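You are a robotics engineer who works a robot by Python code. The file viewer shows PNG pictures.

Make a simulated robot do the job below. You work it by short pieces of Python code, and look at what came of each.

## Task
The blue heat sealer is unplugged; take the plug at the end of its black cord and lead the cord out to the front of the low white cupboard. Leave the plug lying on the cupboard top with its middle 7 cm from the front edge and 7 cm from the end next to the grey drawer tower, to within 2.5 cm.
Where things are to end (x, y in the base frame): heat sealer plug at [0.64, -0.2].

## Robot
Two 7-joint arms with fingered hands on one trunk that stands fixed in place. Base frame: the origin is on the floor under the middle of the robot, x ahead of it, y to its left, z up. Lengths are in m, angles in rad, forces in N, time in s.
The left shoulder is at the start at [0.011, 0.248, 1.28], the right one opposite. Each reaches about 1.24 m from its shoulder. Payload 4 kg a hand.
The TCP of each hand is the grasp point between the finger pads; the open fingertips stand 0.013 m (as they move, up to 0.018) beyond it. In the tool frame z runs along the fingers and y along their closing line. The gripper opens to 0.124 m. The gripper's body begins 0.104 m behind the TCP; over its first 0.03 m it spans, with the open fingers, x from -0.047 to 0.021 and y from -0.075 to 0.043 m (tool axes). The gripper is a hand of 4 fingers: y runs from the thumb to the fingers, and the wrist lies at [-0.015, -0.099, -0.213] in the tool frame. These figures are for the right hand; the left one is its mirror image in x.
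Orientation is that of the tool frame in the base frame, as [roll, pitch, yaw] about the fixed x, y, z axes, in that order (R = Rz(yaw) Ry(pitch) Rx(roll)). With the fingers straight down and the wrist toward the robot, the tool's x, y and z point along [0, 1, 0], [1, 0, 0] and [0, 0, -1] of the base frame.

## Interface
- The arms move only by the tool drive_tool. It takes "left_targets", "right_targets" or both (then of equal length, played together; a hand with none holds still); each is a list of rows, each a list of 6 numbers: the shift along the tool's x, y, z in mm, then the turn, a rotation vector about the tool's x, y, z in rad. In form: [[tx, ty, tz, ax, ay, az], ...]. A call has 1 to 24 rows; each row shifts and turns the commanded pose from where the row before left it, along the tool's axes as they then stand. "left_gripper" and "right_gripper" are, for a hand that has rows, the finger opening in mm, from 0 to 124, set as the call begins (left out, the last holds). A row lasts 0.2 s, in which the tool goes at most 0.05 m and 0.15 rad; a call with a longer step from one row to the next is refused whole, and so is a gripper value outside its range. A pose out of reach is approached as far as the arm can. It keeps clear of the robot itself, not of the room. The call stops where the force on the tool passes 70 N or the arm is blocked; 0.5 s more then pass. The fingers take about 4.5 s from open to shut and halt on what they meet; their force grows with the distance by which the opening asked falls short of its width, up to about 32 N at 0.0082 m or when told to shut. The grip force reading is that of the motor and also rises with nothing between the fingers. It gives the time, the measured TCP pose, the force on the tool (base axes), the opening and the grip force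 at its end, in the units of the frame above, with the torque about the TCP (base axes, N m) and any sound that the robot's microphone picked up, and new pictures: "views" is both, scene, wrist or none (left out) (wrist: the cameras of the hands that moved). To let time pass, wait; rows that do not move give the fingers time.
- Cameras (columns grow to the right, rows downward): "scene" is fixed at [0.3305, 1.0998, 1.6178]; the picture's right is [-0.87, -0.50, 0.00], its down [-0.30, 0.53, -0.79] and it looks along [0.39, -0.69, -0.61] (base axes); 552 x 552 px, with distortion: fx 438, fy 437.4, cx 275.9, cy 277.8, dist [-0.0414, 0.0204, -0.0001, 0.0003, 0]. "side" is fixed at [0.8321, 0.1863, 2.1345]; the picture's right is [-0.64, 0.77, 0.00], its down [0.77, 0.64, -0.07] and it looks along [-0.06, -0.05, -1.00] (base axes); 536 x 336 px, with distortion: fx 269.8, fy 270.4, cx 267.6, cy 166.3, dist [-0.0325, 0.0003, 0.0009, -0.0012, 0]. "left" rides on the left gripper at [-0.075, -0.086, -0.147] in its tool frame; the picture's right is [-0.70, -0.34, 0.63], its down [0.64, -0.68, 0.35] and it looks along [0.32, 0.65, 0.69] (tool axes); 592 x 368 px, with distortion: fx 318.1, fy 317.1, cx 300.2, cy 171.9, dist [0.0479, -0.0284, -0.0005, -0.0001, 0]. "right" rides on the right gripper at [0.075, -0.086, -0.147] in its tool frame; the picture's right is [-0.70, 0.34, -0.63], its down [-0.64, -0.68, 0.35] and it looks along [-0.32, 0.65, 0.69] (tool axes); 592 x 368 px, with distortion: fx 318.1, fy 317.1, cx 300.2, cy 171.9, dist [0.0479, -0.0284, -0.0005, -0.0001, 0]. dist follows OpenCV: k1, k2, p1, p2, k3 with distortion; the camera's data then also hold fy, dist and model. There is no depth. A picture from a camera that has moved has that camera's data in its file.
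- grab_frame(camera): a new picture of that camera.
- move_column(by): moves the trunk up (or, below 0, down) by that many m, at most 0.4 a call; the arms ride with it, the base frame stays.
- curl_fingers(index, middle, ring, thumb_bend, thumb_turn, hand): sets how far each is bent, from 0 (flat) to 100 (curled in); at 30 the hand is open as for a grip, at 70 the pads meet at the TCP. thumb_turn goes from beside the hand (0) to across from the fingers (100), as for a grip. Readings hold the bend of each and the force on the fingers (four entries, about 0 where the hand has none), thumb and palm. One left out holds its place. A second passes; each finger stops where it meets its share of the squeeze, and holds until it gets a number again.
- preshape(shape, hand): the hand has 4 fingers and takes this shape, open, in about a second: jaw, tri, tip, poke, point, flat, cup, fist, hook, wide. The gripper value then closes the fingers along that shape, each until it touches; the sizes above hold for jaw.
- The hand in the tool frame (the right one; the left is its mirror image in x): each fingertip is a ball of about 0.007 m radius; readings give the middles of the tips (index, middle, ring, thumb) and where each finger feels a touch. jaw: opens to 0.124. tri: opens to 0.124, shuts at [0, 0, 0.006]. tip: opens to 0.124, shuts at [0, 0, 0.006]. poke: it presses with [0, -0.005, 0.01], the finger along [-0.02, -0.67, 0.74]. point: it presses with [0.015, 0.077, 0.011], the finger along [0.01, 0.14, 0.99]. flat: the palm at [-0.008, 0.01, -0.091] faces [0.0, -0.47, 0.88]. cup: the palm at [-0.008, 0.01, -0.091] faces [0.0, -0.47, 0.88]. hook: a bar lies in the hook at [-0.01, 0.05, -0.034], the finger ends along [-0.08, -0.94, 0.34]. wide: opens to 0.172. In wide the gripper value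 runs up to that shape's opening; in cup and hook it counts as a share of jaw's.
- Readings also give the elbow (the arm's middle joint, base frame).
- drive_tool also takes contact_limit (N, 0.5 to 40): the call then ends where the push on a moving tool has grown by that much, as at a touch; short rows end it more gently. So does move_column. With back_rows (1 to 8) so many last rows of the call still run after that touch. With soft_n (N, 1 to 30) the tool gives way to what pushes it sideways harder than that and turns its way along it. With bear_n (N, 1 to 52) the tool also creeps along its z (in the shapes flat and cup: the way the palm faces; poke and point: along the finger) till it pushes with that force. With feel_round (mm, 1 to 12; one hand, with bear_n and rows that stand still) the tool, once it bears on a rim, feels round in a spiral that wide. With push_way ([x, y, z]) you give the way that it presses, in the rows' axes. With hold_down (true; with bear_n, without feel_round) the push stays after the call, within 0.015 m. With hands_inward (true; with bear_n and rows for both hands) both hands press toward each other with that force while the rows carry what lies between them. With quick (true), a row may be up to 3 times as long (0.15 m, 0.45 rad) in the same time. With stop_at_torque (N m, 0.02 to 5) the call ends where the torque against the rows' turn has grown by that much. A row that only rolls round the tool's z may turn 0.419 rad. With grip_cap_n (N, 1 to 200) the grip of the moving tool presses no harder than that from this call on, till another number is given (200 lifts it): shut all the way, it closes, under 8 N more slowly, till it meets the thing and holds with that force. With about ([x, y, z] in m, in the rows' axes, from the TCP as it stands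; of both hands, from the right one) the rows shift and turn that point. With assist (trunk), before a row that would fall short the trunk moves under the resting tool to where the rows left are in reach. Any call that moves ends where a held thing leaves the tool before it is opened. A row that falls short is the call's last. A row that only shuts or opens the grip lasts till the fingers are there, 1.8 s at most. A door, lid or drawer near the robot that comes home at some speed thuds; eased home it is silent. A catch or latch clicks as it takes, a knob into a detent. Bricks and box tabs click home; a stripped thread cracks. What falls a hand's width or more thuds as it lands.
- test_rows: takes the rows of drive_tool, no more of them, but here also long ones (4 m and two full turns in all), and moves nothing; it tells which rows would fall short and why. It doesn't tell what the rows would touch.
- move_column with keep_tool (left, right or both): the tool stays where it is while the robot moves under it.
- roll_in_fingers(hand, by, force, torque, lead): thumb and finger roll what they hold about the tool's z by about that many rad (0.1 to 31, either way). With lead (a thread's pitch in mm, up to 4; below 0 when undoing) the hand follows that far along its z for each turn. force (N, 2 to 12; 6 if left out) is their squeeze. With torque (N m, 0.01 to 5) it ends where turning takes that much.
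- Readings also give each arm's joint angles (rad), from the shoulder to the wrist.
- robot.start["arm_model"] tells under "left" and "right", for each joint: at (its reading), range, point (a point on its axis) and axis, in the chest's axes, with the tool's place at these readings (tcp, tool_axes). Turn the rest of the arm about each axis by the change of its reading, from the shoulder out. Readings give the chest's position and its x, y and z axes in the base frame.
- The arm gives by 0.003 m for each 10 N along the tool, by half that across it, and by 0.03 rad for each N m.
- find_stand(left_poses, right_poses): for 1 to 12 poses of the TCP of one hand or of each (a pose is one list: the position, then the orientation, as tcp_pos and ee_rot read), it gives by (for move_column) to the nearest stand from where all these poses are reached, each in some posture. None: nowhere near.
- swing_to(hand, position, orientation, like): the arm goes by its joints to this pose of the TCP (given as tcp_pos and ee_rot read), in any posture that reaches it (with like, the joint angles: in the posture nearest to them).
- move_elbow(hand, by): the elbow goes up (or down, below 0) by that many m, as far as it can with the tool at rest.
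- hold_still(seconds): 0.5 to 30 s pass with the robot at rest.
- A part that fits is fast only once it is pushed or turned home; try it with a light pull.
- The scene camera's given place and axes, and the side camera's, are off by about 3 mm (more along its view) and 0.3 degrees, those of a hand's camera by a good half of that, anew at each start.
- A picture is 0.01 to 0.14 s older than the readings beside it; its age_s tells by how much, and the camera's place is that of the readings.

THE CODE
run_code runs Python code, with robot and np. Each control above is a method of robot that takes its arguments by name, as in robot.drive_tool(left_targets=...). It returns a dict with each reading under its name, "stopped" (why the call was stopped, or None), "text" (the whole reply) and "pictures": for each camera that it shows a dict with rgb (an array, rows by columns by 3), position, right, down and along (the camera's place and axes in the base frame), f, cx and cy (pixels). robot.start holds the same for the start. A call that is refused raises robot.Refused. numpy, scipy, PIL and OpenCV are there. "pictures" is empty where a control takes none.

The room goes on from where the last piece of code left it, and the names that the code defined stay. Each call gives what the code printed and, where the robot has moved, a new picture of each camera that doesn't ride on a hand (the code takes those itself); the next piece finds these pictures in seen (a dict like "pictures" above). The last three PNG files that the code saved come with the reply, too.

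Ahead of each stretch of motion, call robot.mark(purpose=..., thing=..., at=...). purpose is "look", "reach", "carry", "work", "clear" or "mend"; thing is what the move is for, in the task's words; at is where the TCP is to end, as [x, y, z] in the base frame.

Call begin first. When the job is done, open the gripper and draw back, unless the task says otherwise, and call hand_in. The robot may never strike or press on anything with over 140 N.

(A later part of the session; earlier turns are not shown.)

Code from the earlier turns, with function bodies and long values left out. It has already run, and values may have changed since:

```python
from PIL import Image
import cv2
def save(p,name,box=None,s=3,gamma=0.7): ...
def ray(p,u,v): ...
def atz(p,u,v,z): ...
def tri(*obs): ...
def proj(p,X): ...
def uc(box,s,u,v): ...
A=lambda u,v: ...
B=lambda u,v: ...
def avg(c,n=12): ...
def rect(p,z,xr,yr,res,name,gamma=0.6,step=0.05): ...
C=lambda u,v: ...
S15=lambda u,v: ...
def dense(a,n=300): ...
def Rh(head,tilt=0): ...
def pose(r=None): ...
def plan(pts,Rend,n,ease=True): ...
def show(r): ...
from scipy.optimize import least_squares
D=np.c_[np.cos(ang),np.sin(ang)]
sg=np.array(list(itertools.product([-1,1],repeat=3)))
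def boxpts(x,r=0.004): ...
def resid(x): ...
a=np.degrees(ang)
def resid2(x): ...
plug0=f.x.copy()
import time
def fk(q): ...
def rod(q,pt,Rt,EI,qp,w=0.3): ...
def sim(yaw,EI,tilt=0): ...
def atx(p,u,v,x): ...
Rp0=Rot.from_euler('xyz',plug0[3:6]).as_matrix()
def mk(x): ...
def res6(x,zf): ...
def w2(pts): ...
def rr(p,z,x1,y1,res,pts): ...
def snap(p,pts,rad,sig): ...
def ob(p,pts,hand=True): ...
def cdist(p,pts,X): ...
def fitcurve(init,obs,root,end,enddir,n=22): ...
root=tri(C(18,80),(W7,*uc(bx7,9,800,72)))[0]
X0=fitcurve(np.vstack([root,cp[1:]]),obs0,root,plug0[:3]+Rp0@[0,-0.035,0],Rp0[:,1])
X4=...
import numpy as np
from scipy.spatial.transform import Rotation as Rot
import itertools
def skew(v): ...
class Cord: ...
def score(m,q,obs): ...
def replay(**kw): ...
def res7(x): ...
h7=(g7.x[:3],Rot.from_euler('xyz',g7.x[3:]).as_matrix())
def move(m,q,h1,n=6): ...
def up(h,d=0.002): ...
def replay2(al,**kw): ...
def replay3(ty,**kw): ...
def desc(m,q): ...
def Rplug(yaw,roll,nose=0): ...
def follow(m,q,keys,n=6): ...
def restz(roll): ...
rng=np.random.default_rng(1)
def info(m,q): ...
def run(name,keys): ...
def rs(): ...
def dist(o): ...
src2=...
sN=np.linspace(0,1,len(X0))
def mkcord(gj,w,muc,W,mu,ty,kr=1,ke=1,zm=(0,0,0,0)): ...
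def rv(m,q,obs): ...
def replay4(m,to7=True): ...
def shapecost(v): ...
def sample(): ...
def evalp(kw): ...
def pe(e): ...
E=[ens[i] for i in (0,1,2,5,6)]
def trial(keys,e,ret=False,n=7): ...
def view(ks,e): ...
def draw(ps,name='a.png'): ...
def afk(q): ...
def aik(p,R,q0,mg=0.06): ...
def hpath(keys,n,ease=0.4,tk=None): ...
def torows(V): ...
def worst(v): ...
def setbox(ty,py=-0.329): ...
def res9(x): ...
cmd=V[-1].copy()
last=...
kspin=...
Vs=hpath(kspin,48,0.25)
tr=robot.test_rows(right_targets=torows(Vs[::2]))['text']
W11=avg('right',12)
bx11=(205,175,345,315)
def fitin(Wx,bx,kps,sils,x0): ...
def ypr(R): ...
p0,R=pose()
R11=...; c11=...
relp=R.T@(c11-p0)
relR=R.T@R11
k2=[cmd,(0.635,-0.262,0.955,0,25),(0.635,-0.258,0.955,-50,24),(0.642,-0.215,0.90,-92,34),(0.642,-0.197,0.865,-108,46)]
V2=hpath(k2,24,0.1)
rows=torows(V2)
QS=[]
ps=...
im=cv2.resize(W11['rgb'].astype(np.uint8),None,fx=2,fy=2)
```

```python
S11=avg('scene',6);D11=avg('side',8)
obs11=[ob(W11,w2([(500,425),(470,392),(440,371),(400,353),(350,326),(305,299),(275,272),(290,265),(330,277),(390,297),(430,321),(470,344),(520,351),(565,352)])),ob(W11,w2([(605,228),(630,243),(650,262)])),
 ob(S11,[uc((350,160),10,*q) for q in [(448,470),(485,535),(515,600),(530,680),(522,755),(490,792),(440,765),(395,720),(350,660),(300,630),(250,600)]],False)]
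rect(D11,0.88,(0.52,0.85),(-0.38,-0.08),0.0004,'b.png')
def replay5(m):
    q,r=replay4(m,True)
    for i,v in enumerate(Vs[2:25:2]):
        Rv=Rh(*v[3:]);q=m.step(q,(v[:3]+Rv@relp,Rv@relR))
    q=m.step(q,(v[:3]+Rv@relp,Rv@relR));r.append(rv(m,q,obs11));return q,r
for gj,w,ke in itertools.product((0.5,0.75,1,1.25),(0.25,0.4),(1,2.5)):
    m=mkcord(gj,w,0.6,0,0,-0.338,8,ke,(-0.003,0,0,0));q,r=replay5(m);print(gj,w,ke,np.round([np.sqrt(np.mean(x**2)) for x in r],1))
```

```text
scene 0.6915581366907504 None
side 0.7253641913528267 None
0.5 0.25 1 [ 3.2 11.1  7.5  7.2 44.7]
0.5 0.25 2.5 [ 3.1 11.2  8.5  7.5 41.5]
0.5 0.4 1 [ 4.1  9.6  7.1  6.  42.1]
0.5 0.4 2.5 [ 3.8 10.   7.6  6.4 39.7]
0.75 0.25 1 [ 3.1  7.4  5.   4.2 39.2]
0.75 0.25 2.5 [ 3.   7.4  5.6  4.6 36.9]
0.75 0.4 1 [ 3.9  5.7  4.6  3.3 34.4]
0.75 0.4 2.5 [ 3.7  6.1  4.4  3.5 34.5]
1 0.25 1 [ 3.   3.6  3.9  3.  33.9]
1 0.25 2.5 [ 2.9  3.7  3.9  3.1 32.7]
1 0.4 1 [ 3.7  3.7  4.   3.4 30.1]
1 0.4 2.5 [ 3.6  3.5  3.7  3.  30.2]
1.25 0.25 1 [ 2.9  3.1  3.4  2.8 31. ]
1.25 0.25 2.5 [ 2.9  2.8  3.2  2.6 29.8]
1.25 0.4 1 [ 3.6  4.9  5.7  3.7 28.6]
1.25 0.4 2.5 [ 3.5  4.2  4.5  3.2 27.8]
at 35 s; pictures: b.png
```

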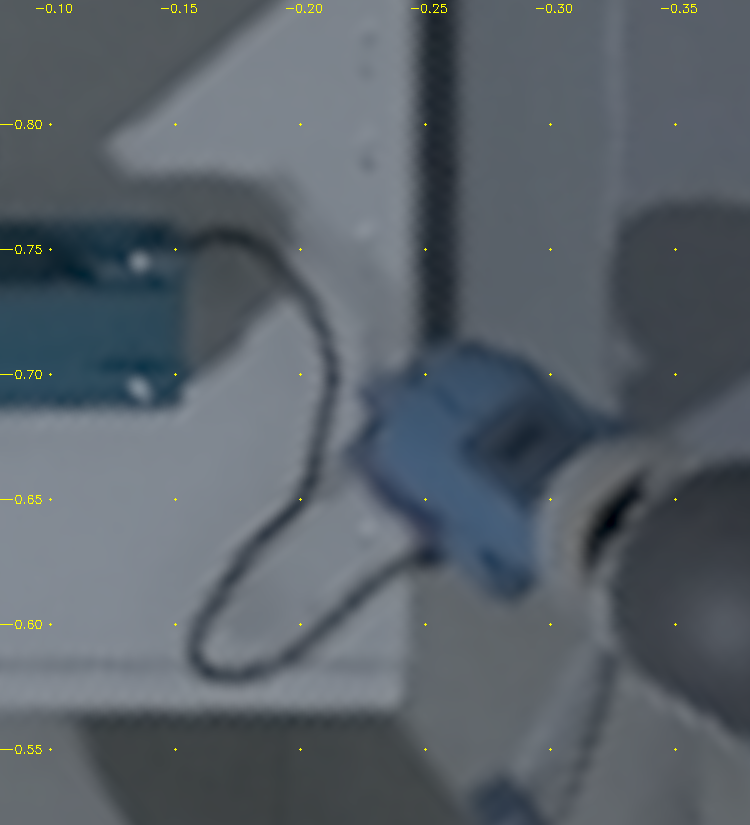

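```python
k2=[cmd,(0.636,-0.266,0.964,0,23),(0.636,-0.266,0.966,-55,20),(0.642,-0.225,0.915,-96,31),(0.645,-0.203,0.872,-112,43)]
V2=hpath(k2,24,0.05);rows=torows(V2);mx=max(np.linalg.norm(r[3:]) for r in rows);print(mx,min(worst(v) for v in V2))
tr=robot.test_rows(right_targets=rows)['text'];print(tr)
if tr.startswith('every row') and mx<0.15 and min(worst(v) for v in V2)>-0.664:
    last=robot.drive_tool(right_targets=rows);cmd=V2[-1].copy();show(last)
    W12=avg('right',12);D12=avg('side',6)
    save(W12,'a.png',None,2);rect(D12,0.85,(0.52,0.85),(-0.38,-0.08),0.0004,'b.png')
    save(np.clip(W12['rgb']*1.7,0,255),'c.png',bx11,7,0.7)
```

```text
0.14395084131328462 -0.658574233444651
every row is in reach
right fingertips at the last pose, as now bent (base frame): [[0.647, -0.214, 0.857], [0.631, -0.211, 0.853], [0.616, -0.206, 0.859], [0.651, -0.189, 0.876]]
stopped None
time_s 40.0
right_tcp_pos [0.6447, -0.203, 0.8728]
right_ee_rot [-2.386, -0.001, -0.379]
right_force [0.4, 0.5, -0.3]
right_ft_torque [-0.02, -0.07, 0.02]
right_grip_width 0.0203
right_grip_force 15.9
right_shape jaw
right_bend [65.0, 61.0, 63.0, 64.0, 100.0]
right_finger forces [4.2, 8.9, 2.0, 0.0, 10.7, 0.0]
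right_fingertips [[0.0072, 0.0146, 0.0038], [-0.0095, 0.0227, 0.005], [-0.0265, 0.0186, 0.0002], [0.0006, -0.0146, 0.0061]]
right_touch [[0.0033, 0.0139, 0.0037], [-0.007, 0.0166, 0.0072], [-0.0251, 0.0134, 0.0009], [0.0002, -0.0079, 0.0019]]
right_joint angles [1.211, 0.956, -1.485, 1.976, 1.304, -1.351, 2.976]
right_elbow [0.3153, -0.6527, 1.1653]
right joints allow a turn about the tool's z of [0.0, -6.283]
chest position [-0.0229, -0.0027, 1.2785]
right 2.3345049074140634 None
side 0.6960319535348128 None
at 40 s; pictures: scene, side, a.png, b.png, c.png
```

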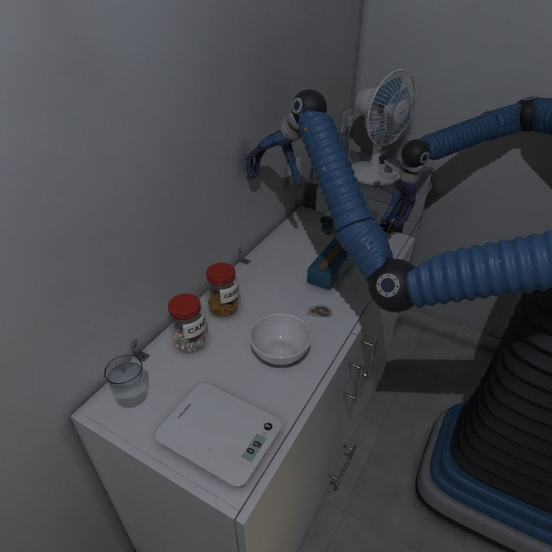

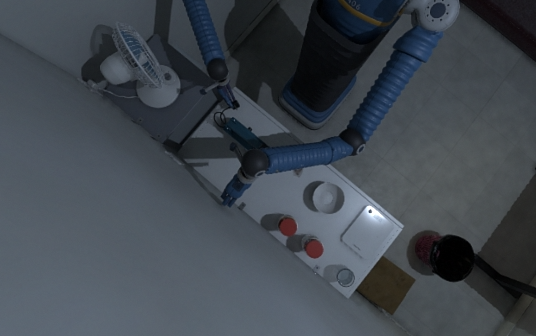

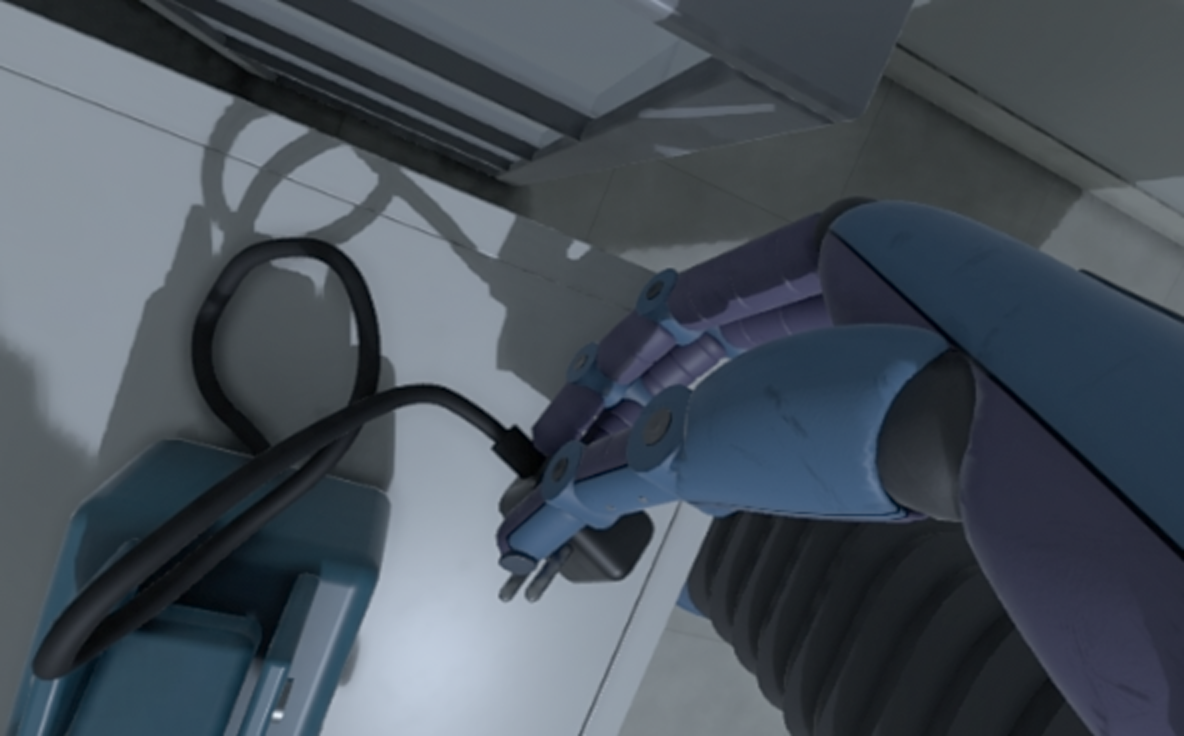

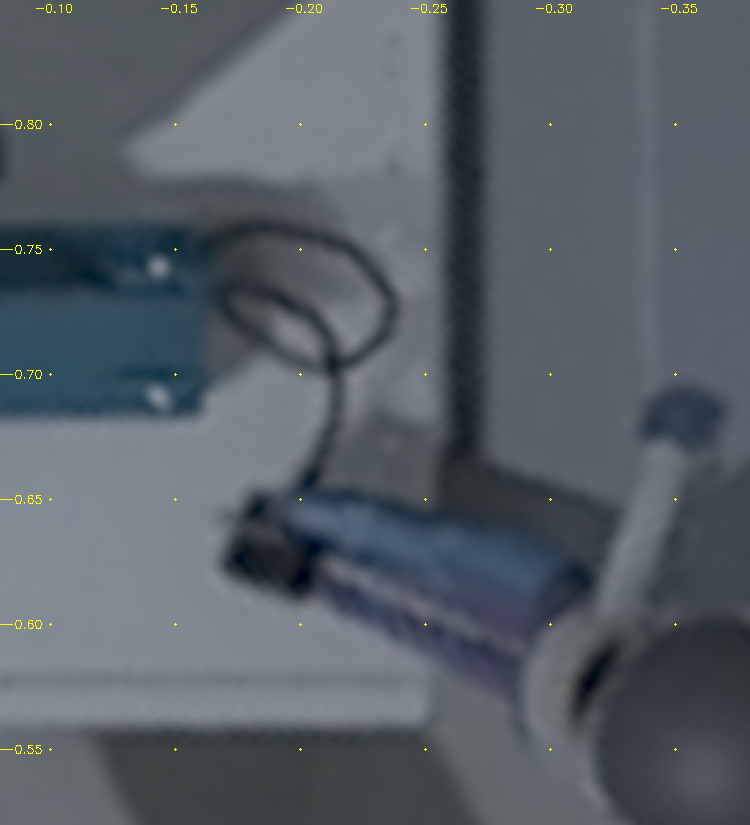

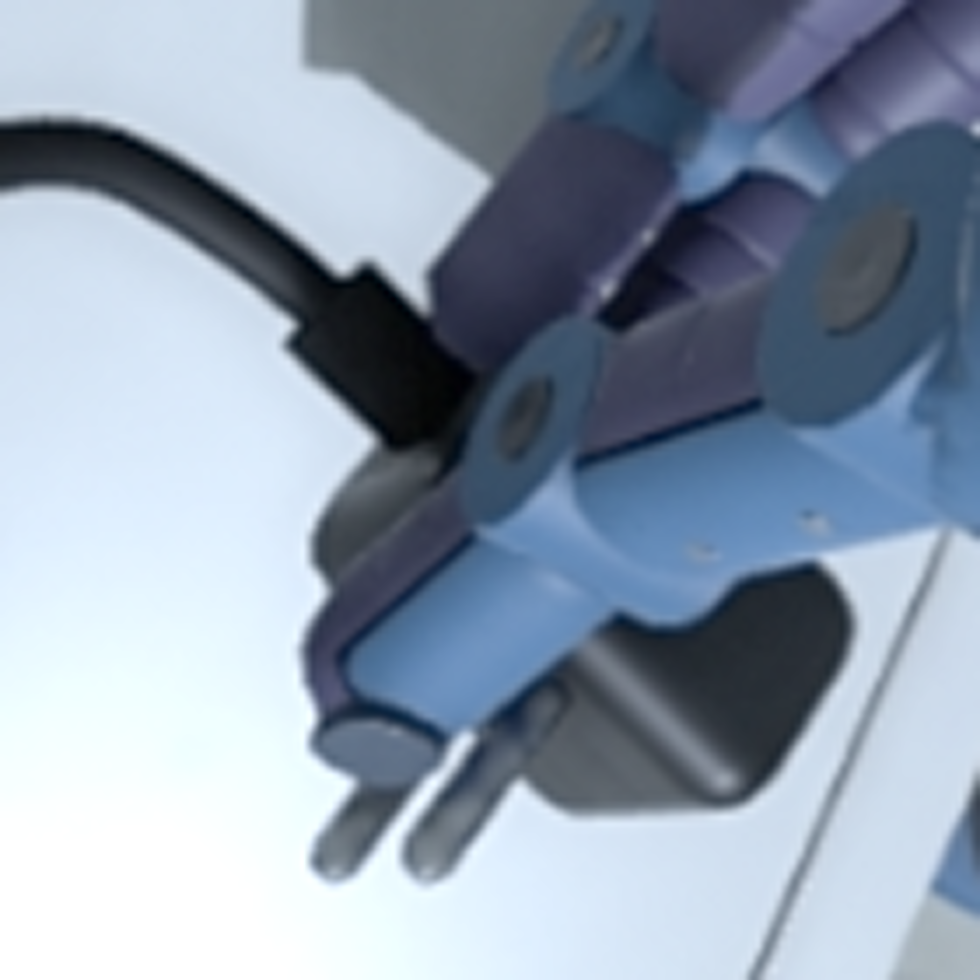

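```python
last=robot.hold_still(seconds=1.5);show(last)
W13=avg('right',12);D13=avg('side',6);S13=avg('scene',6)
save(W13,'a.png',None,2);rect(D13,0.85,(0.52,0.85),(-0.38,-0.08),0.0004,'b.png')
```

```text
stopped None
time_s 41.5
right_tcp_pos [0.6447, -0.2032, 0.8729]
right_ee_rot [-2.39, -0.001, -0.381]
right_force [-0.9, -0.5, 0.3]
right_mean force [-0.23, -0.05, -0.17]
right_ft_torque [-0.04, -0.07, -0.01]
right_grip_width 0.0205
right_grip_force 16.3
right_shape jaw
right_bend [66.0, 61.0, 64.0, 64.0, 100.0]
right_finger forces [2.6, 9.6, 3.0, 0.1, 14.6, 0.0]
right_fingertips [[0.0076, 0.0145, 0.0036], [-0.0104, 0.0217, 0.0046], [-0.0248, 0.0177, 0.0002], [0.0, -0.0139, 0.0087]]
right_touch [[0.0023, 0.0141, 0.0042], [-0.0077, 0.0178, 0.0062], [-0.024, 0.0135, 0.0006], [-0.0001, -0.0071, 0.0022]]
right_joint angles [1.211, 0.956, -1.485, 1.976, 1.304, -1.351, 2.974]
right_elbow [0.3206, -0.6527, 1.1657]
chest position [-0.0229, -0.0024, 1.2785]
right 1.9757617310150049 None
side 0.6954507852117656 None
scene 0.6916316377322288 None
at 41 s; pictures: scene, side, a.png, b.png
```

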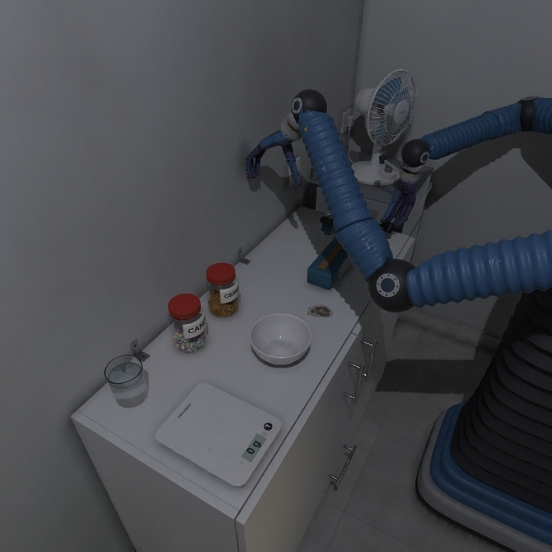

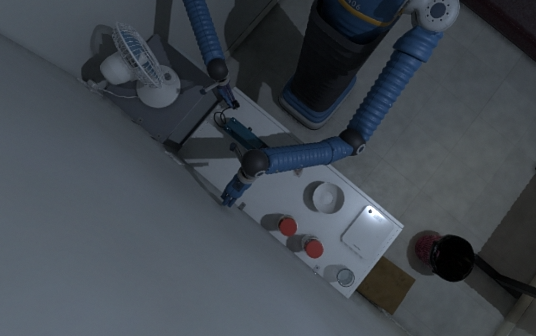

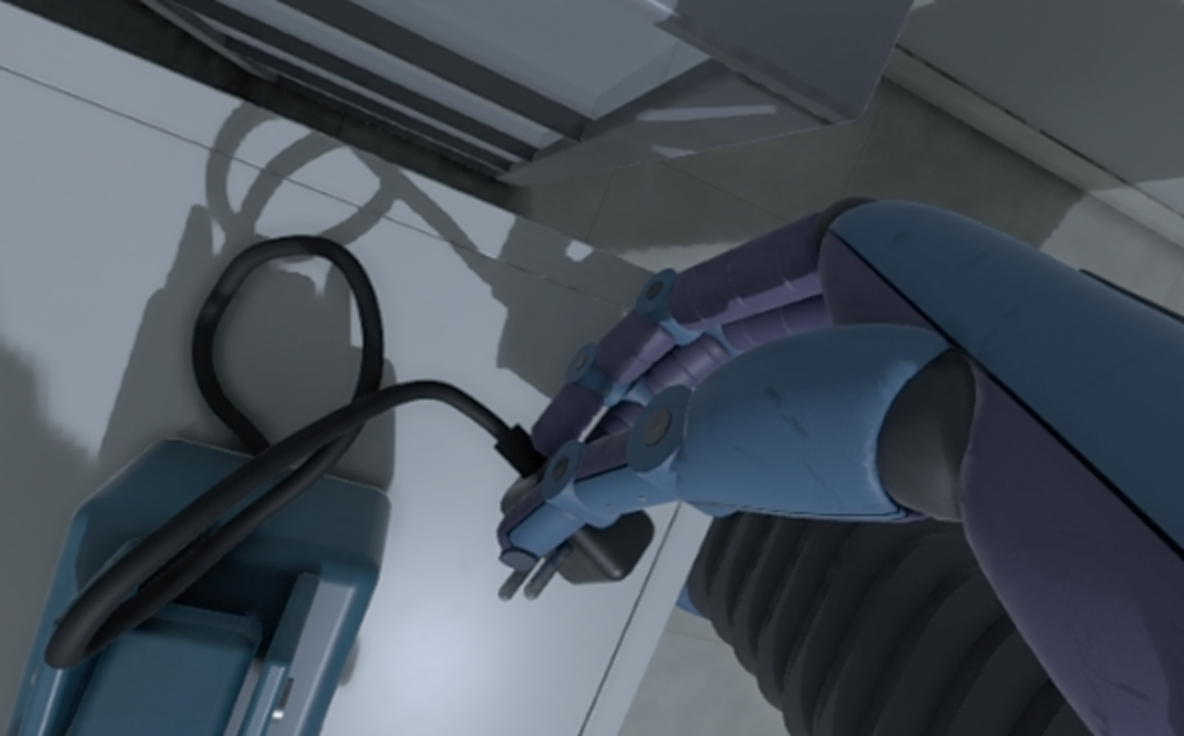

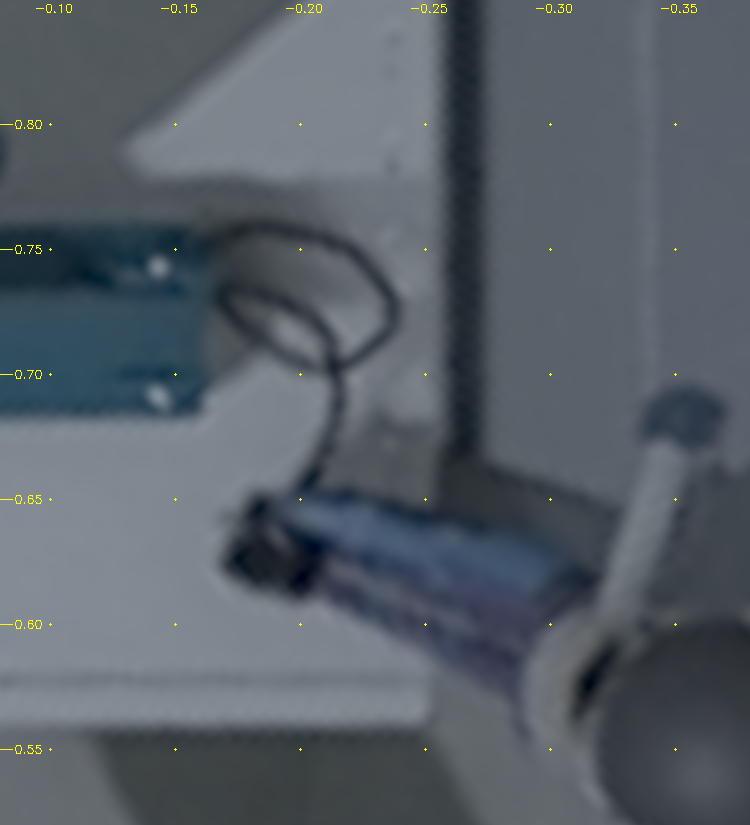

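```python
p0,R=pose()
c13,R13=fitin(W12,bx11,[((0,-0.035,0),(325,303)),((0.0095,0,-0.03),(422,872)),((-0.0095,0,-0.03),(328,872))],
  [([(812,562),(847,605),(853,640),(765,787),(738,806),(570,814),(520,775)],(a>=330)|(a<=130)),([(330,580),(311,545),(325,500),(365,460)],(a>=160)&(a<=220))],
  np.r_[p0+R@relp,Rot.from_matrix(R@relR).as_euler('xyz')])
relp2=R.T@(c13-p0);relR2=R.T@R13;print(c13,ypr(R13),relp2)
obs13=[ob(W13,w2([(258,444),(225,410),(206,378),(204,330),(222,285),(255,255),(300,245),(340,256),(364,290),(373,345),(368,385)])),ob(W13,w2([(330,455),(285,497),(220,545),(160,597),(100,642)])),
 ob(W13,w2([(62,652),(90,608),(150,556),(220,502),(290,453),(350,417),(395,396),(430,389),(465,402),(497,430)])),
 ob(D13,rr(D13,0.85,0.85,-0.08,0.0004,[(230,232),(290,228),(345,246),(385,285),(392,320),(360,358)]),False),ob(D13,rr(D13,0.85,0.85,-0.08,0.0004,[(295,360),(255,335),(226,302),(255,291),(300,307),(330,345),(338,400),(328,450),(312,485)]),False)]
X13=fitcurve([root,(0.755,-0.185,0.81),(0.75,-0.23,0.81),(0.72,-0.245,0.82),(0.70,-0.215,0.84),(0.72,-0.17,0.89),(0.74,-0.15,0.93),(0.73,-0.18,0.925),(0.695,-0.208,0.875),c13+R13@[0,-0.035,0]],obs13,root,c13+R13@[0,-0.035,0],R13[:,1]);print(X13.round(3))
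src3=src2.replace("class Cord2","class Cord3").replace("        if not der: return E","        dj=q-s.qp;sj=np.sqrt(dj*dj+1e-5);E+=s.fl*sj.sum()\n        if not der: return E").replace("        for i in range(s.n): H[","        g+=s.fl*(dj/sj).ravel();H+=np.diag((s.fl/sj*(1-0.9*dj*dj/sj**2)).ravel())\n        for i in range(s.n): H[").replace("xp=s.fk(q)[2]\n","xp=s.fk(q)[2];s.qp=q.copy()\n")
exec(src3)
def mkcord(gj,w,muc,W,mu,ty,kr=1,ke=1,zm=(0,0,0,0),fl=0,st=0):
    setbox(ty);X=X0.copy();X[:,2]+=sum(z*np.sin((k+1)*np.pi*sN) for k,z in enumerate(zm))
    m=Cord3(X,plug0[:3],Rp0,gj=gj,w=w,muc=muc,W=W,mu=mu);m.K[0]*=kr;m.K[-1]*=ke;m.fl=fl
    t=m.seg/np.linalg.norm(m.seg,axis=1)[:,None];c=np.cross(t[1:],t[:-1]);n=np.linalg.norm(c,axis=1)[:,None];m.q0[1:]=st*c/n*np.arcsin(n);return m
def replay6(m):
    q,r=replay5(m)
    for v in V2[2::2]:
        Rv=Rh(*v[3:]);h=(v[:3]+Rv@relp2,Rv@relR2);q=m.step(q,h)
    q=m.step(q,h);r.append(rv(m,q,obs13));return q,r
t0=time.time()
for fl,st in itertools.product((0,0.002,0.005,0.01,0.02),(0,0.3)):
    m=mkcord(1.1,0.3,0.6,0,0,-0.338,8,2,(-0.003,0,0,0),fl,st);q,r=replay6(m);print(fl,st,np.round([np.sqrt(np.mean(x**2)) for x in r],1),round(time.time()-t0))
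```

```text
cost 3.9339592297849855
[ 0.63252803 -0.18873329  0.85993199] [ 61. 125.   7.] [-0.01669155  0.0023385   0.01554141]
cost 30.069097306734292 len 0.39453219866708333
[[ 0.72  -0.162  0.823]
 [ 0.735 -0.17   0.816]
 [ 0.749 -0.182  0.814]
 [ 0.755 -0.199  0.814]
 [ 0.754 -0.217  0.817]
 [ 0.744 -0.232  0.823]
 [ 0.73  -0.239  0.832]
 [ 0.715 -0.236  0.843]
 [ 0.707 -0.222  0.852]
 [ 0.702 -0.205  0.859]
 [ 0.707 -0.187  0.863]
 [ 0.716 -0.172  0.869]
 [ 0.726 -0.16   0.879]
 [ 0.733 -0.153  0.895]
 [ 0.736 -0.159  0.911]
 [ 0.733 -0.174  0.92 ]
 [ 0.724 -0.19   0.917]
 [ 0.714 -0.203  0.906]
 [ 0.704 -0.211  0.89 ]
 [ 0.694 -0.216  0.874]
 [ 0.679 -0.215  0.86 ]
 [ 0.662 -0.206  0.855]]
0 0 [ 3.1  2.8  3.4  2.8 30.8 25.3] 2
0 0.3 [ 5.1  8.6  8.4  5.6 23.  26.7] 4
0.002 0 [ 2.5  2.8  6.1  3.6 15.8 23.6] 5
0.002 0.3 [ 2.8  9.9  7.9  5.5 13.6 24.7] 6
0.005 0 [ 2.4  2.9  6.8  4.8  7.4 22.3] 8
0.005 0.3 [ 2.3  8.3  7.3  6.4 13.3 19. ] 9
0.01 0 [ 2.3  3.3  6.7  5.1 14.6 11.9] 11
0.01 0.3 [ 2.3  5.   7.5  8.6 16.8 13.5] 12
0.02 0 [ 2.3  4.2  6.8  5.2 17.3 18.4] 14
0.02 0.3 [ 2.3  5.4  8.4  9.2 13.7 19.5] 17
at 41 s; pictures: none, as the robot has not moved
```

```python
src3=src3.replace("dj=q-s.qp;","dj=np.einsum('nij,nj->ni',s.B,q-s.qp);").replace("g+=s.fl*(dj/sj).ravel();H+=np.diag((s.fl/sj*(1-0.9*dj*dj/sj**2)).ravel())","g+=s.fl*np.einsum('nji,nj->ni',s.B,dj/sj).ravel();Hf=np.einsum('nji,nj,njk->nik',s.B,s.fl/sj*(1-0.9*dj*dj/sj**2),s.B)").replace("+=s.K[i]","+=s.K[i]+Hf[i]").replace("s.q0=np.zeros((n,3))","s.q0=np.zeros((n,3));b=np.cross([0,0,1],t);b/=np.linalg.norm(b,axis=1)[:,None];s.B=np.stack([t,b,np.cross(t,b)],1)")
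exec(src3)
def kwof(v): return dict(gj=np.exp(v[0]),w=np.exp(v[1]),muc=np.exp(v[2]),ty=-0.338+0.01*v[3],kr=np.exp(2*v[4]),ke=np.exp(2*v[5]),fl=0.007*np.exp(v[6]),st=v[7],zm=(-0.003,0,0,0))
mean=np.array([0,np.log(.3),np.log(.6),0,.6,.3,0,0.]);sd=np.array([.3,.5,.4,.3,.5,.4,.4,.1]);t0=time.time();pool=[]
while time.time()-t0<260:
    for k in range(20):
        v=mean+sd*rng.normal(size=8);m=mkcord(W=0,mu=0,**kwof(v));q,r=replay6(m);s=np.array([np.sqrt(np.mean(x**2)) for x in r]);pool.append((np.linalg.norm(s),v,s,m.F,m.M,q))
    pool.sort(key=lambda r:r[0]);el=np.array([r[1] for r in pool[:7]]);mean=el.mean(0);sd=0.7*sd+0.3*el.std(0)
print(len(pool))
for c,v,s,F,M,q in pool[:8]: print(round(c,2),s.round(1),{k:round(float(x),3) for k,x in list(kwof(v).items())[:8]},F.round(3),(Rplug(61,0).T@M).round(4))
```

```text
180
16.6 [2.3 4.7 6.4 6.9 8.6 9.2] {'gj': 1.673, 'w': 0.32, 'muc': 1.25, 'ty': -0.335, 'kr': 6.164, 'ke': 4.323, 'fl': 0.018, 'st': 0.181} [-0.75  -0.304  0.413] [-0.0416 -0.021  -0.0044]
16.94 [2.3 4.4 6.1 6.7 9.6 9.4] {'gj': 1.336, 'w': 0.385, 'muc': 0.998, 'ty': -0.335, 'kr': 3.057, 'ke': 3.983, 'fl': 0.018, 'st': 0.161} [-0.604 -0.185  0.416] [-0.0394 -0.0194  0.0019]
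17.05 [ 2.3  3.4  5.3  5.5 11.1  9.6] {'gj': 1.615, 'w': 0.402, 'muc': 1.113, 'ty': -0.337, 'kr': 6.648, 'ke': 4.499, 'fl': 0.019, 'st': 0.082} [-0.788 -0.396  0.371] [-0.0381 -0.0217 -0.0101]
17.2 [ 2.3  3.6  5.6  6.1 10.9  9.6] {'gj': 1.403, 'w': 0.449, 'muc': 0.995, 'ty': -0.337, 'kr': 2.852, 'ke': 5.078, 'fl': 0.019, 'st': 0.134} [-0.787 -0.38   0.421] [-0.0409 -0.0236 -0.0097]
17.33 [ 2.3  4.   5.4  5.5 10.2 10.7] {'gj': 1.58, 'w': 0.31, 'muc': 0.863, 'ty': -0.336, 'kr': 3.746, 'ke': 7.73, 'fl': 0.02, 'st': 0.065} [-0.348  0.096  0.431] [-0.0408 -0.0185  0.0238]
17.49 [ 2.3  3.7  5.4  5.6  9.9 11.3] {'gj': 1.83, 'w': 0.503, 'muc': 0.745, 'ty': -0.335, 'kr': 3.404, 'ke': 5.396, 'fl': 0.021, 'st': 0.072} [-0.454  0.034  0.413] [-0.0402 -0.0173  0.0197]
17.61 [ 2.3  2.9  6.4  6.4  8.9 11.6] {'gj': 1.421, 'w': 0.715, 'muc': 0.654, 'ty': -0.336, 'kr': 4.884, 'ke': 8.186, 'fl': 0.019, 'st': 0.157} [-0.608 -0.094  0.427] [-0.0409 -0.0196  0.0096]
17.66 [ 2.3  3.8  5.9  6.5  9.9 10.9] {'gj': 1.45, 'w': 0.504, 'muc': 0.575, 'ty': -0.335, 'kr': 5.367, 'ke': 3.628, 'fl': 0.019, 'st': 0.176} [-0.592 -0.123  0.446] [-0.0411 -0.0199  0.0068]
at 41 s; pictures: none, as the robot has not moved
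```

```python
class Cord4(Cord3):
    yl=9;cr=0;hard=0;dt=0.4
    def step(s,q,*A_,**k):
        q=Cord3.step(s,q,*A_,**k);d=q-s.q0;n=np.linalg.norm(d,axis=1)[:,None]+1e-9
        s.q0=s.q0+d*np.maximum(1-s.yl/n,0)
        if s.cr: s.q0=s.q0+(1-np.exp(-s.dt*s.cr))*((1-s.hard)*q-s.q0)
        return q
def mkcord(gj,w,muc,W,mu,ty,kr=1,ke=1,zm=(0,0,0,0),fl=0,st=0,yl=9,cr=0,hard=0):
    setbox(ty);X=X0.copy();X[:,2]+=sum(z*np.sin((k+1)*np.pi*sN) for k,z in enumerate(zm))
    m=Cord4(X,plug0[:3],Rp0,gj=gj,w=w,muc=muc,W=W,mu=mu);m.K[0]*=kr;m.K[-1]*=ke;m.fl=fl;m.yl=yl;m.cr=cr;m.hard=hard
    t=m.seg/np.linalg.norm(m.seg,axis=1)[:,None];c=np.cross(t[1:],t[:-1]);n=np.linalg.norm(c,axis=1)[:,None];m.q0[1:]=st*c/n*np.arcsin(n);return m
t0=time.time()
for kw in [dict(yl=y) for y in (0.12,0.18,0.25,0.32,0.4)]+[dict(cr=c,hard=h) for c in (0.05,0.15,0.5) for h in (0,0.4)]+[dict(yl=y,fl=f_) for y in (0.2,0.3) for f_ in (0.001,0.003)]:
    m=mkcord(1.1,0.22,0.6,0,0,-0.338,8,2,(-0.003,0,0,0),**kw);q,r=replay6(m);print(kw,np.round([np.sqrt(np.mean(x**2)) for x in r],1),m.F.round(2),round(time.time()-t0))
def curv(X):
    t=np.diff(X,axis=0);t/=np.linalg.norm(t,axis=1)[:,None];return np.arccos((t[1:]*t[:-1]).sum(1)).round(2)
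X11=fitcurve([root,(0.75,-0.185,0.81),(0.735,-0.215,0.825),(0.69,-0.218,0.86),(0.65,-0.2,0.87),(0.60,-0.17,0.86),(0.58,-0.165,0.885),(0.595,-0.19,0.92),c11+R11@[0,-0.035,0]],obs11+[ob(D11,rr(D11,0.88,0.85,-0.08,0.0004,[(210,237),(250,241),(290,276),(320,322),(333,380),(322,445),(302,505),(250,550),(210,610),(194,648),(215,673),(260,671),(310,643),(360,598),(400,566)]),False)],root,c11+R11@[0,-0.035,0],R11[:,1])
for X in (X0,X4,X11,X13): print(curv(X))
print(X11.round(3))
```

```text
{'yl': 0.12} [ 2.8  3.6  3.3  4.9 27.5 31.2] [-0.05 -0.08  0.12] 1
{'yl': 0.18} [ 2.8  2.8  3.8  4.2 16.3 23.5] [-0.16 -0.16  0.18] 3
{'yl': 0.25} [ 2.8  3.1  3.4  3.3  5.9 11.5] [-0.12  0.02  0.16] 4
{'yl': 0.32} [ 2.8  3.1  3.6  2.8  8.6 20.5] [-0.13 -0.1   0.16] 6
{'yl': 0.4} [ 2.8  3.1  3.6  2.8 13.4 22.4] [-0.12 -0.15  0.09] 7
{'cr': 0.05, 'hard': 0} [ 2.8  2.9  3.2  2.7 16.2 18.3] [-0.06 -0.05  0.1 ] 8
{'cr': 0.05, 'hard': 0.4} [ 2.8  2.9  3.2  2.7 21.3 22.7] [-0.07 -0.11  0.08] 10
{'cr': 0.15, 'hard': 0} [2.9 3.5 4.2 3.1 7.6 8.9] [-0.13 -0.07  0.14] 11
{'cr': 0.15, 'hard': 0.4} [ 2.9  2.9  3.3  2.8 13.7 19.1] [-0.09 -0.04  0.12] 13
{'cr': 0.5, 'hard': 0} [ 3.1  7.4  7.6  4.9 15.1 29.2] [-0.13 -0.27  0.19] 14
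{'cr': 0.5, 'hard': 0.4} [ 3.   3.7  5.2  3.5  8.  19.1] [-0.1  -0.01  0.11] 16
{'yl': 0.2, 'fl': 0.001} [ 2.5  3.   2.2  2.6 14.8 17.2] [-0.27 -0.14  0.22] 17
{'yl': 0.2, 'fl': 0.003} [ 2.4  2.9  2.9  2.1 19.2 20.4] [-0.22 -0.26  0.38] 18
{'yl': 0.3, 'fl': 0.001} [ 2.5  3.2  3.6  2.7  5.8 17.3] [-0.1  -0.08  0.17] 20
{'yl': 0.3, 'fl': 0.003} [ 2.4  3.1  5.3  3.4 11.4 14.1] [-0.08 -0.04  0.18] 21
cost 12.737498904183798 len 0.3720623847728396
[0.26 0.19 0.08 0.09 0.27 0.49 0.06 0.07 0.21 0.09 0.36 0.26 0.62 0.92
 0.54 0.34 0.22 0.12 0.24 0.28]
[0.25 0.27 0.3  0.36 0.47 0.62 0.43 0.43 0.76 0.44 0.16 0.65 0.82 1.
 0.64 0.14 0.3  0.77 0.23 0.48]
[0.57 0.64 0.57 0.41 0.32 0.28 0.24 0.16 0.24 0.22 0.14 0.31 0.51 0.66
 0.57 0.39 0.25 0.15 0.11 0.38]
[0.29 0.57 0.43 0.52 0.49 0.63 0.62 0.35 0.49 0.29 0.28 0.48 0.69 0.84
 0.73 0.48 0.29 0.16 0.36 0.67]
[[ 0.721 -0.162  0.823]
 [ 0.735 -0.17   0.82 ]
 [ 0.745 -0.183  0.824]
 [ 0.746 -0.197  0.834]
 [ 0.737 -0.208  0.844]
 [ 0.724 -0.215  0.852]
 [ 0.707 -0.218  0.857]
 [ 0.689 -0.219  0.858]
 [ 0.671 -0.216  0.856]
 [ 0.654 -0.212  0.852]
 [ 0.639 -0.204  0.846]
 [ 0.626 -0.193  0.841]
 [ 0.612 -0.182  0.839]
 [ 0.597 -0.173  0.841]
 [ 0.584 -0.167  0.851]
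 [ 0.578 -0.168  0.867]
 [ 0.579 -0.175  0.883]
 [ 0.587 -0.184  0.896]
 [ 0.598 -0.193  0.907]
 [ 0.61  -0.204  0.915]
 [ 0.623 -0.215  0.922]
 [ 0.632 -0.231  0.927]]
at 41 s; pictures: none, as the robot has not moved
```

```python
def kwof(v): return dict(gj=np.exp(v[0]),w=np.exp(v[1]),muc=np.exp(v[2]),ty=-0.337+0.01*v[3],kr=np.exp(2*v[4]),ke=np.exp(2*v[5]),yl=0.27*np.exp(v[6]),cr=max(0,v[7]),fl=max(0,v[8]*0.001),zm=(-0.003,0,0,0))
mean=np.array([0.1,np.log(.23),np.log(.6),0,.7,.3,0,0.03,0.3]);sd=np.array([.2,.3,.3,.2,.4,.4,.15,.06,.6]);t0=time.time();pool=[]
while time.time()-t0<270:
    for k in range(20):
        v=mean+sd*rng.normal(size=9);m=mkcord(W=0,mu=0,**kwof(v));q,r=replay6(m);s=np.array([np.sqrt(np.mean(x**2)) for x in r]);pool.append((np.linalg.norm(s),v,s,m.F,m.M,q,m.q0.copy(),info(m,q)))
    pool.sort(key=lambda r:r[0]);el=np.array([r[1] for r in pool[:7]]);mean=el.mean(0);sd=0.7*sd+0.3*el.std(0)
print(len(pool))
for c,v,s,F,M,q,q0,inf in pool[:10]: print(round(c,2),s.round(1),{k:round(float(x),4) for k,x in list(kwof(v).items())[:9]},F.round(3),(Rplug(61,0).T@M).round(4),inf)
```

```text
200
9.52 [2.7 2.9 3.5 2.6 5.1 5.5] {'gj': 1.291, 'w': 0.1677, 'muc': 1.0982, 'ty': -0.3369, 'kr': 7.721, 'ke': 1.3457, 'yl': 0.2802, 'cr': 0.075, 'fl': 0.0} [-0.256 -0.157  0.169] [-0.0196 -0.0113 -0.0041] Ncord [ 0.   -0.1   0.05] Nplug [0. 0. 0.]
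9.73 [2.8 3.7 4.4 3.3 5.2 4.1] {'gj': 1.5541, 'w': 0.2149, 'muc': 0.9077, 'ty': -0.3397, 'kr': 6.8559, 'ke': 1.3999, 'yl': 0.2619, 'cr': 0.0578, 'fl': 0.0} [-0.225 -0.063  0.153] [-0.0184 -0.0098  0.0014] Ncord [ 0.   -0.03  0.06] Nplug [0. 0. 0.]
9.83 [2.6 3.7 4.2 3.1 5.4 4.5] {'gj': 1.5945, 'w': 0.1529, 'muc': 1.0181, 'ty': -0.3372, 'kr': 4.5442, 'ke': 1.1516, 'yl': 0.2832, 'cr': 0.0651, 'fl': 0.0} [-0.194 -0.038  0.148] [-0.0174 -0.0105  0.0037] Ncord [ 0.   -0.    0.07] Nplug [0. 0. 0.]
10.19 [2.6 3.5 4.1 3.2 6.3 4.1] {'gj': 1.5817, 'w': 0.1666, 'muc': 0.6282, 'ty': -0.3371, 'kr': 3.5946, 'ke': 1.9308, 'yl': 0.2568, 'cr': 0.0879, 'fl': 0.0} [-0.202 -0.041  0.188] [-0.0198 -0.0114  0.0022] Ncord [ 0.   -0.02  0.1 ] Nplug [0. 0. 0.]
10.81 [2.8 3.1 4.1 3.2 5.7 6.3] {'gj': 1.451, 'w': 0.2045, 'muc': 1.4464, 'ty': -0.3377, 'kr': 3.982, 'ke': 1.8574, 'yl': 0.2781, 'cr': 0.0841, 'fl': 0.0} [-0.294 -0.23   0.114] [-0.0159 -0.0124 -0.0092] Ncord [ 0.   -0.19  0.  ] Nplug [0. 0. 0.]
10.88 [2.6 3.1 3.9 2.8 5.  7.4] {'gj': 1.3839, 'w': 0.1696, 'muc': 1.1117, 'ty': -0.3378, 'kr': 6.5445, 'ke': 1.3535, 'yl': 0.2783, 'cr': 0.057, 'fl': 0.0002} [-0.108  0.016  0.143] [-0.0156 -0.0063  0.0082] Ncord [ 0. -0.  0.] Nplug [0. 0. 0.]
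11.07 [2.7 3.  3.4 2.6 6.4 6.8] {'gj': 1.4287, 'w': 0.1938, 'muc': 1.2381, 'ty': -0.3387, 'kr': 3.9022, 'ke': 2.0197, 'yl': 0.2569, 'cr': 0.0509, 'fl': 0.0001} [-0.169 -0.016  0.145] [-0.0165 -0.0076  0.0046] Ncord [ 0.   -0.03  0.  ] Nplug [0. 0. 0.]
11.09 [2.6 2.8 3.5 2.5 8.5 4.2] {'gj': 1.3798, 'w': 0.198, 'muc': 1.1626, 'ty': -0.3383, 'kr': 3.9439, 'ke': 2.6565, 'yl': 0.2526, 'cr': 0.0399, 'fl': 0.0006} [-0.189 -0.029  0.215] [-0.0224 -0.01    0.0033] Ncord [ 0.   -0.04  0.1 ] Nplug [0. 0. 0.]
11.17 [2.7 3.9 4.8 3.5 5.4 6.2] {'gj': 1.7347, 'w': 0.1852, 'muc': 1.0418, 'ty': -0.3384, 'kr': 4.598, 'ke': 1.6098, 'yl': 0.2675, 'cr': 0.0787, 'fl': 0.0} [-0.247 -0.135  0.177] [-0.0198 -0.0119 -0.0026] Ncord [ 0.   -0.1   0.07] Nplug [0. 0. 0.]
11.21 [2.7 3.2 3.8 2.2 6.1 7.2] {'gj': 1.3221, 'w': 0.1885, 'muc': 1.2302, 'ty': -0.3374, 'kr': 5.5232, 'ke': 1.1177, 'yl': 0.2569, 'cr': 0.0, 'fl': 0.0} [-0.12   0.011  0.131] [-0.0162 -0.0061  0.0064] Ncord [0. 0. 0.] Nplug [0. 0. 0.]
at 41 s; pictures: none, as the robot has not moved
```

```python
E2=[];t0=time.time()
for i in (0,1,2,3,5,7,9):
    c,v,s,F,M,q13,q0,inf=pool[i];kw=kwof(v);bs=None
    m=mkcord(W=0,mu=0,**kw);q6,_=replay4(m,False);q06=m.q0.copy()
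    for mu,fr in itertools.product((0.6,0.9),(0.05,0.06,0.07,0.08,0.095)):
        m=mkcord(W=fr/mu,mu=mu,**kw);m.q0=q06.copy();m.dt=0.02;q=m.settle(q6,70);c,R_=m.plug(q)
        cost=np.hypot(np.linalg.norm(c-h7[0])*1000,np.degrees(Rot.from_matrix(R_@h7[1].T).magnitude()))
        if bs is None or cost<bs[0]: bs=(cost,mu,fr,desc(m,q))
    print(i,bs,round(time.time()-t0));E2.append(dict(kw=dict(kw,W=bs[2]/bs[1],mu=bs[1]),q=q13,q0=q0))
k13=tuple(c13)+(61,125,7)
def trial2(keys,e,ret=False,wait=1.0):
    m=mkcord(**e['kw']);m.q0=e['q0'].copy();m.dt=0.25;q=follow(m,e['q'],[k13]+keys,5)
    m.dt=wait;q=m.step(q,(np.array(keys[-1][:3]),Rplug(*keys[-1][3:])));m.dt=0.02;q=m.step(q,(np.array(keys[-1][:3]),Rplug(*keys[-1][3:])));qh=q
    q=m.settle(q,50)
    if ret: return m,qh,q
    c,R_=m.plug(q);return np.r_[(c-[0.64,-0.2,0.8035])*1000,ypr(R_)]
def run2(name,keys): print(name,' | '.join('%.0f %.0f %.0f y%.0f r%.0f n%.0f'%tuple(trial2(keys,e)) for e in E2))
run2('direct130',[(0.64,-0.19,0.826,61,130,7)])
run2('direct90',[(0.64,-0.2,0.8225,70,90,0)])
run2('direct90 y100',[(0.64,-0.2,0.8225,100,90,0)])
run2('pull',[(0.50,-0.2,0.85,80,100,0),(0.64,-0.2,0.8225,70,90,0)])
run2('pull2',[(0.42,-0.2,0.85,85,100,0),(0.64,-0.2,0.8225,70,90,0)])
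print(time.time()-t0)
```

```text
0 (np.float64(15.674509755972723), 0.9, 0.05, '[ 0.689 -0.191  0.829] yaw 13 roll 59 nose 2') 3
1 (np.float64(21.849866954611876), 0.6, 0.05, '[ 0.696 -0.194  0.83 ] yaw 10 roll 54 nose 7') 7
2 (np.float64(21.866101999981737), 0.6, 0.05, '[ 0.702 -0.19   0.83 ] yaw 7 roll 55 nose 3') 12
3 (np.float64(28.02183918729439), 0.6, 0.05, '[ 0.67  -0.198  0.827] yaw 22 roll 63 nose 4') 15
5 (np.float64(9.18672311677163), 0.6, 0.05, '[ 0.699 -0.19   0.825] yaw 10 roll 69 nose 4') 20
7 (np.float64(17.87867711277371), 0.6, 0.05, '[ 0.705 -0.189  0.827] yaw 6 roll 63 nose 6') 26
9 (np.float64(4.483248384696168), 0.6, 0.07, '[ 0.691 -0.191  0.824] yaw 15 roll 70 nose 3') 37
direct130 -10 3 17 y69 r-180 n-26 | -9 3 17 y74 r180 n-26 | -10 2 17 y71 r-180 n-26 | -10 3 16 y67 r180 n-24 | -9 3 18 y76 r-180 n-30 | -10 3 17 y71 r180 n-26 | -7 11 22 y72 r144 n-17
direct90 -10 -21 17 y84 r180 n-25 | -8 -1 24 y75 r105 n-18 | -10 -22 17 y87 r180 n-27 | -7 -1 23 y74 r102 n-17 | -9 -3 24 y83 r113 n-19 | -10 -22 17 y82 r179 n-25 | -9 -1 24 y77 r99 n-22
direct90 y100 -7 -28 18 y89 r179 n-34 | -8 -30 18 y94 r179 n-35 | -6 -28 19 y95 r180 n-38 | -21 -30 22 y113 r90 n-17 | -6 -10 24 y93 r114 n-20 | -15 -27 25 y104 r133 n-25 | -7 -3 23 y89 r91 n-27
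pull -19 -33 23 y105 r90 n-23 | -17 -38 22 y110 r89 n-20 | -15 -52 23 y116 r90 n-23 | -22 -23 23 y99 r90 n-21 | -18 -47 23 y113 r90 n-23 | -18 -41 23 y111 r90 n-25 | -19 -20 24 y79 r97 n-28
pull2 -42 -24 26 y108 r65 n-33 | -44 -22 26 y115 r52 n-38 | -30 -43 24 y109 r89 n-31 | -36 -18 24 y93 r89 n-31 | -39 -33 24 y99 r89 n-30 | -49 -31 26 y123 r45 n-42 | -2 -31 24 y116 r112 n-21
63.284947633743286
at 41 s; pictures: none, as the robot has not moved
```

```python
for e,(W_,mu_) in zip(E2,[(0.07,0.8),(0.1,0.6),(0.083,0.6),(0.13,0.5),(0.083,0.6),(0.1,0.7),(0.117,0.6)]): e['kw'].update(W=W_,mu=mu_)
def touchz(yaw,roll,nose):
    pts=np.vstack([sg*[0.016,0.016,0.009],[[0,-0.035,0]]])@Rplug(yaw,roll,nose).T;return 0.8035+max(0.002-pts[:8,2].min(),0.005-pts[8,2])+0.0003
def fin(x,y,yaw,roll,nose): return (x,y,touchz(yaw,roll,nose),yaw,roll,nose)
def trial3(keys,e,wait=1.0):
    m,qh,q=trial2(keys,e,True,wait);c,R_=m.plug(q);p,_,x=m.fk(q);pen,nn=m.con(x)
    return np.r_[(c-[0.64,-0.2,0.8035])*1000,ypr(R_),m.kc*pen[m.ic:].sum()/e['kw']['W'],p[:,2].max()]
def run3(name,keys,idx=(0,1,4,6)): print(name,' | '.join('%.0f %.0f %.0f y%.0f r%.0f n%.0f N%.1f h%.2f'%tuple(trial3(keys,E2[i])) for i in idx))
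t0=time.time()
for yaw,roll,nose in [(61,130,7),(61,130,20),(61,130,35),(45,130,7),(45,130,20),(61,140,7),(80,130,20)]:
    run3('%d %d %d'%(yaw,roll,nose),[fin(0.645,-0.19,yaw,roll,nose)])
for k1 in [(0.57,-0.19,0.83,61,130,7),(0.52,-0.19,0.83,61,130,7),(0.48,-0.16,0.83,61,130,7),(0.56,-0.13,0.83,61,130,7),(0.56,-0.27,0.83,61,130,7),(0.6,-0.2,0.95,61,125,7),(0.55,-0.19,0.83,61,130,25),(0.64,-0.28,0.83,55,130,7)]:
    run3(str(k1),[k1,fin(0.645,-0.19,61,130,7)])
print(time.time()-t0)
```

```text
61 130 7 -6 3 17 y66 r180 n-26 N1.6 h0.93 | -2 12 23 y69 r141 n-17 N1.2 h0.90 | -5 3 18 y75 r-180 n-30 N1.5 h0.93 | -2 15 24 y69 r130 n-20 N1.2 h0.90
61 130 20 -3 13 22 y63 r135 n-9 N1.2 h0.89 | -4 11 21 y67 r145 n-12 N1.2 h0.90 | -7 16 23 y77 r91 n-24 N1.0 h0.87 | -4 13 22 y66 r137 n-13 N1.2 h0.90
61 130 35 -3 13 21 y59 r131 n-3 N1.2 h0.89 | -6 16 20 y57 r125 n-2 N1.1 h0.88 | -4 12 20 y65 r140 n-6 N1.2 h0.89 | -5 16 22 y56 r124 n-10 N1.1 h0.90
45 130 7 -5 6 17 y60 r-180 n-28 N1.6 h0.93 | -4 6 17 y62 r-180 n-24 N1.5 h0.93 | -5 5 17 y65 r-180 n-28 N1.5 h0.93 | -3 7 18 y67 r-180 n-30 N1.3 h0.95
45 130 20 -7 13 21 y58 r135 n-7 N1.4 h0.87 | -8 1 15 y70 r180 n-17 N1.4 h0.92 | -4 7 16 y66 r180 n-20 N1.5 h0.93 | -4 8 16 y65 r-180 n-21 N1.3 h0.94
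61 140 7 -1 12 22 y64 r145 n-14 N1.4 h0.89 | -3 6 17 y71 r180 n-26 N1.5 h0.93 | -4 6 18 y73 r-180 n-30 N1.5 h0.93 | -3 6 18 y73 r-180 n-30 N1.3 h0.94
80 130 20 -9 -2 16 y74 r180 n-21 N1.6 h0.94 | -1 6 23 y72 r124 n-13 N0.8 h0.90 | -4 9 23 y76 r132 n-13 N0.8 h0.90 | 2 -13 24 y85 r108 n-20 N0.8 h0.90
(0.57, -0.19, 0.83, 61, 130, 7) -14 -8 14 y62 r180 n-14 N1.5 h0.92 | -10 -2 13 y56 r180 n-10 N1.4 h0.92 | -10 -0 14 y56 r180 n-13 N1.4 h0.92 | -4 1 16 y67 r-180 n-23 N1.4 h0.95
(0.52, -0.19, 0.83, 61, 130, 7) -14 -7 14 y62 r180 n-14 N1.5 h0.92 | -10 -2 13 y57 r180 n-10 N1.4 h0.92 | -17 -19 14 y70 r180 n-14 N1.4 h0.92 | -4 1 16 y66 r-180 n-23 N1.4 h0.95
(0.48, -0.16, 0.83, 61, 130, 7) -8 1 15 y56 r180 n-16 N1.6 h0.92 | -10 -1 14 y57 r180 n-11 N1.4 h0.92 | -15 -13 15 y66 r180 n-15 N1.4 h0.92 | -3 1 16 y67 r-180 n-22 N1.4 h0.94
(0.56, -0.13, 0.83, 61, 130, 7) -6 2 16 y65 r-180 n-21 N1.7 h0.93 | -6 1 15 y63 r-180 n-19 N1.5 h0.93 | -6 3 18 y70 r-180 n-30 N1.6 h0.94 | -4 1 16 y66 r-180 n-22 N1.4 h0.94
(0.56, -0.27, 0.83, 61, 130, 7) -5 8 23 y65 r135 n-14 N1.3 h0.89 | -2 13 23 y65 r134 n-16 N1.1 h0.90 | -6 1 17 y71 r-180 n-26 N1.5 h0.93 | -5 3 18 y73 r-180 n-30 N1.4 h0.95
(0.6, -0.2, 0.95, 61, 125, 7) -7 3 17 y66 r180 n-28 N1.6 h0.93 | -4 3 17 y72 r180 n-26 N1.5 h0.93 | -2 13 23 y68 r140 n-17 N1.3 h0.89 | -4 4 18 y76 r-180 n-31 N1.3 h0.95
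(0.55, -0.19, 0.83, 61, 130, 25) -17 -15 15 y69 r180 n-16 N1.5 h0.92 | -10 -2 14 y58 r180 n-10 N1.4 h0.91 | -15 -14 14 y68 r180 n-14 N1.4 h0.92 | -4 0 16 y69 r-180 n-22 N1.3 h0.94
(0.64, -0.28, 0.83, 55, 130, 7) -7 1 16 y61 r180 n-21 N1.6 h0.93 | -5 2 16 y65 r180 n-19 N1.5 h0.93 | -1 14 23 y66 r130 n-16 N1.3 h0.89 | -5 3 17 y70 r-179 n-29 N1.3 h0.95
31.95464324951172
at 41 s; pictures: none, as the robot has not moved
```

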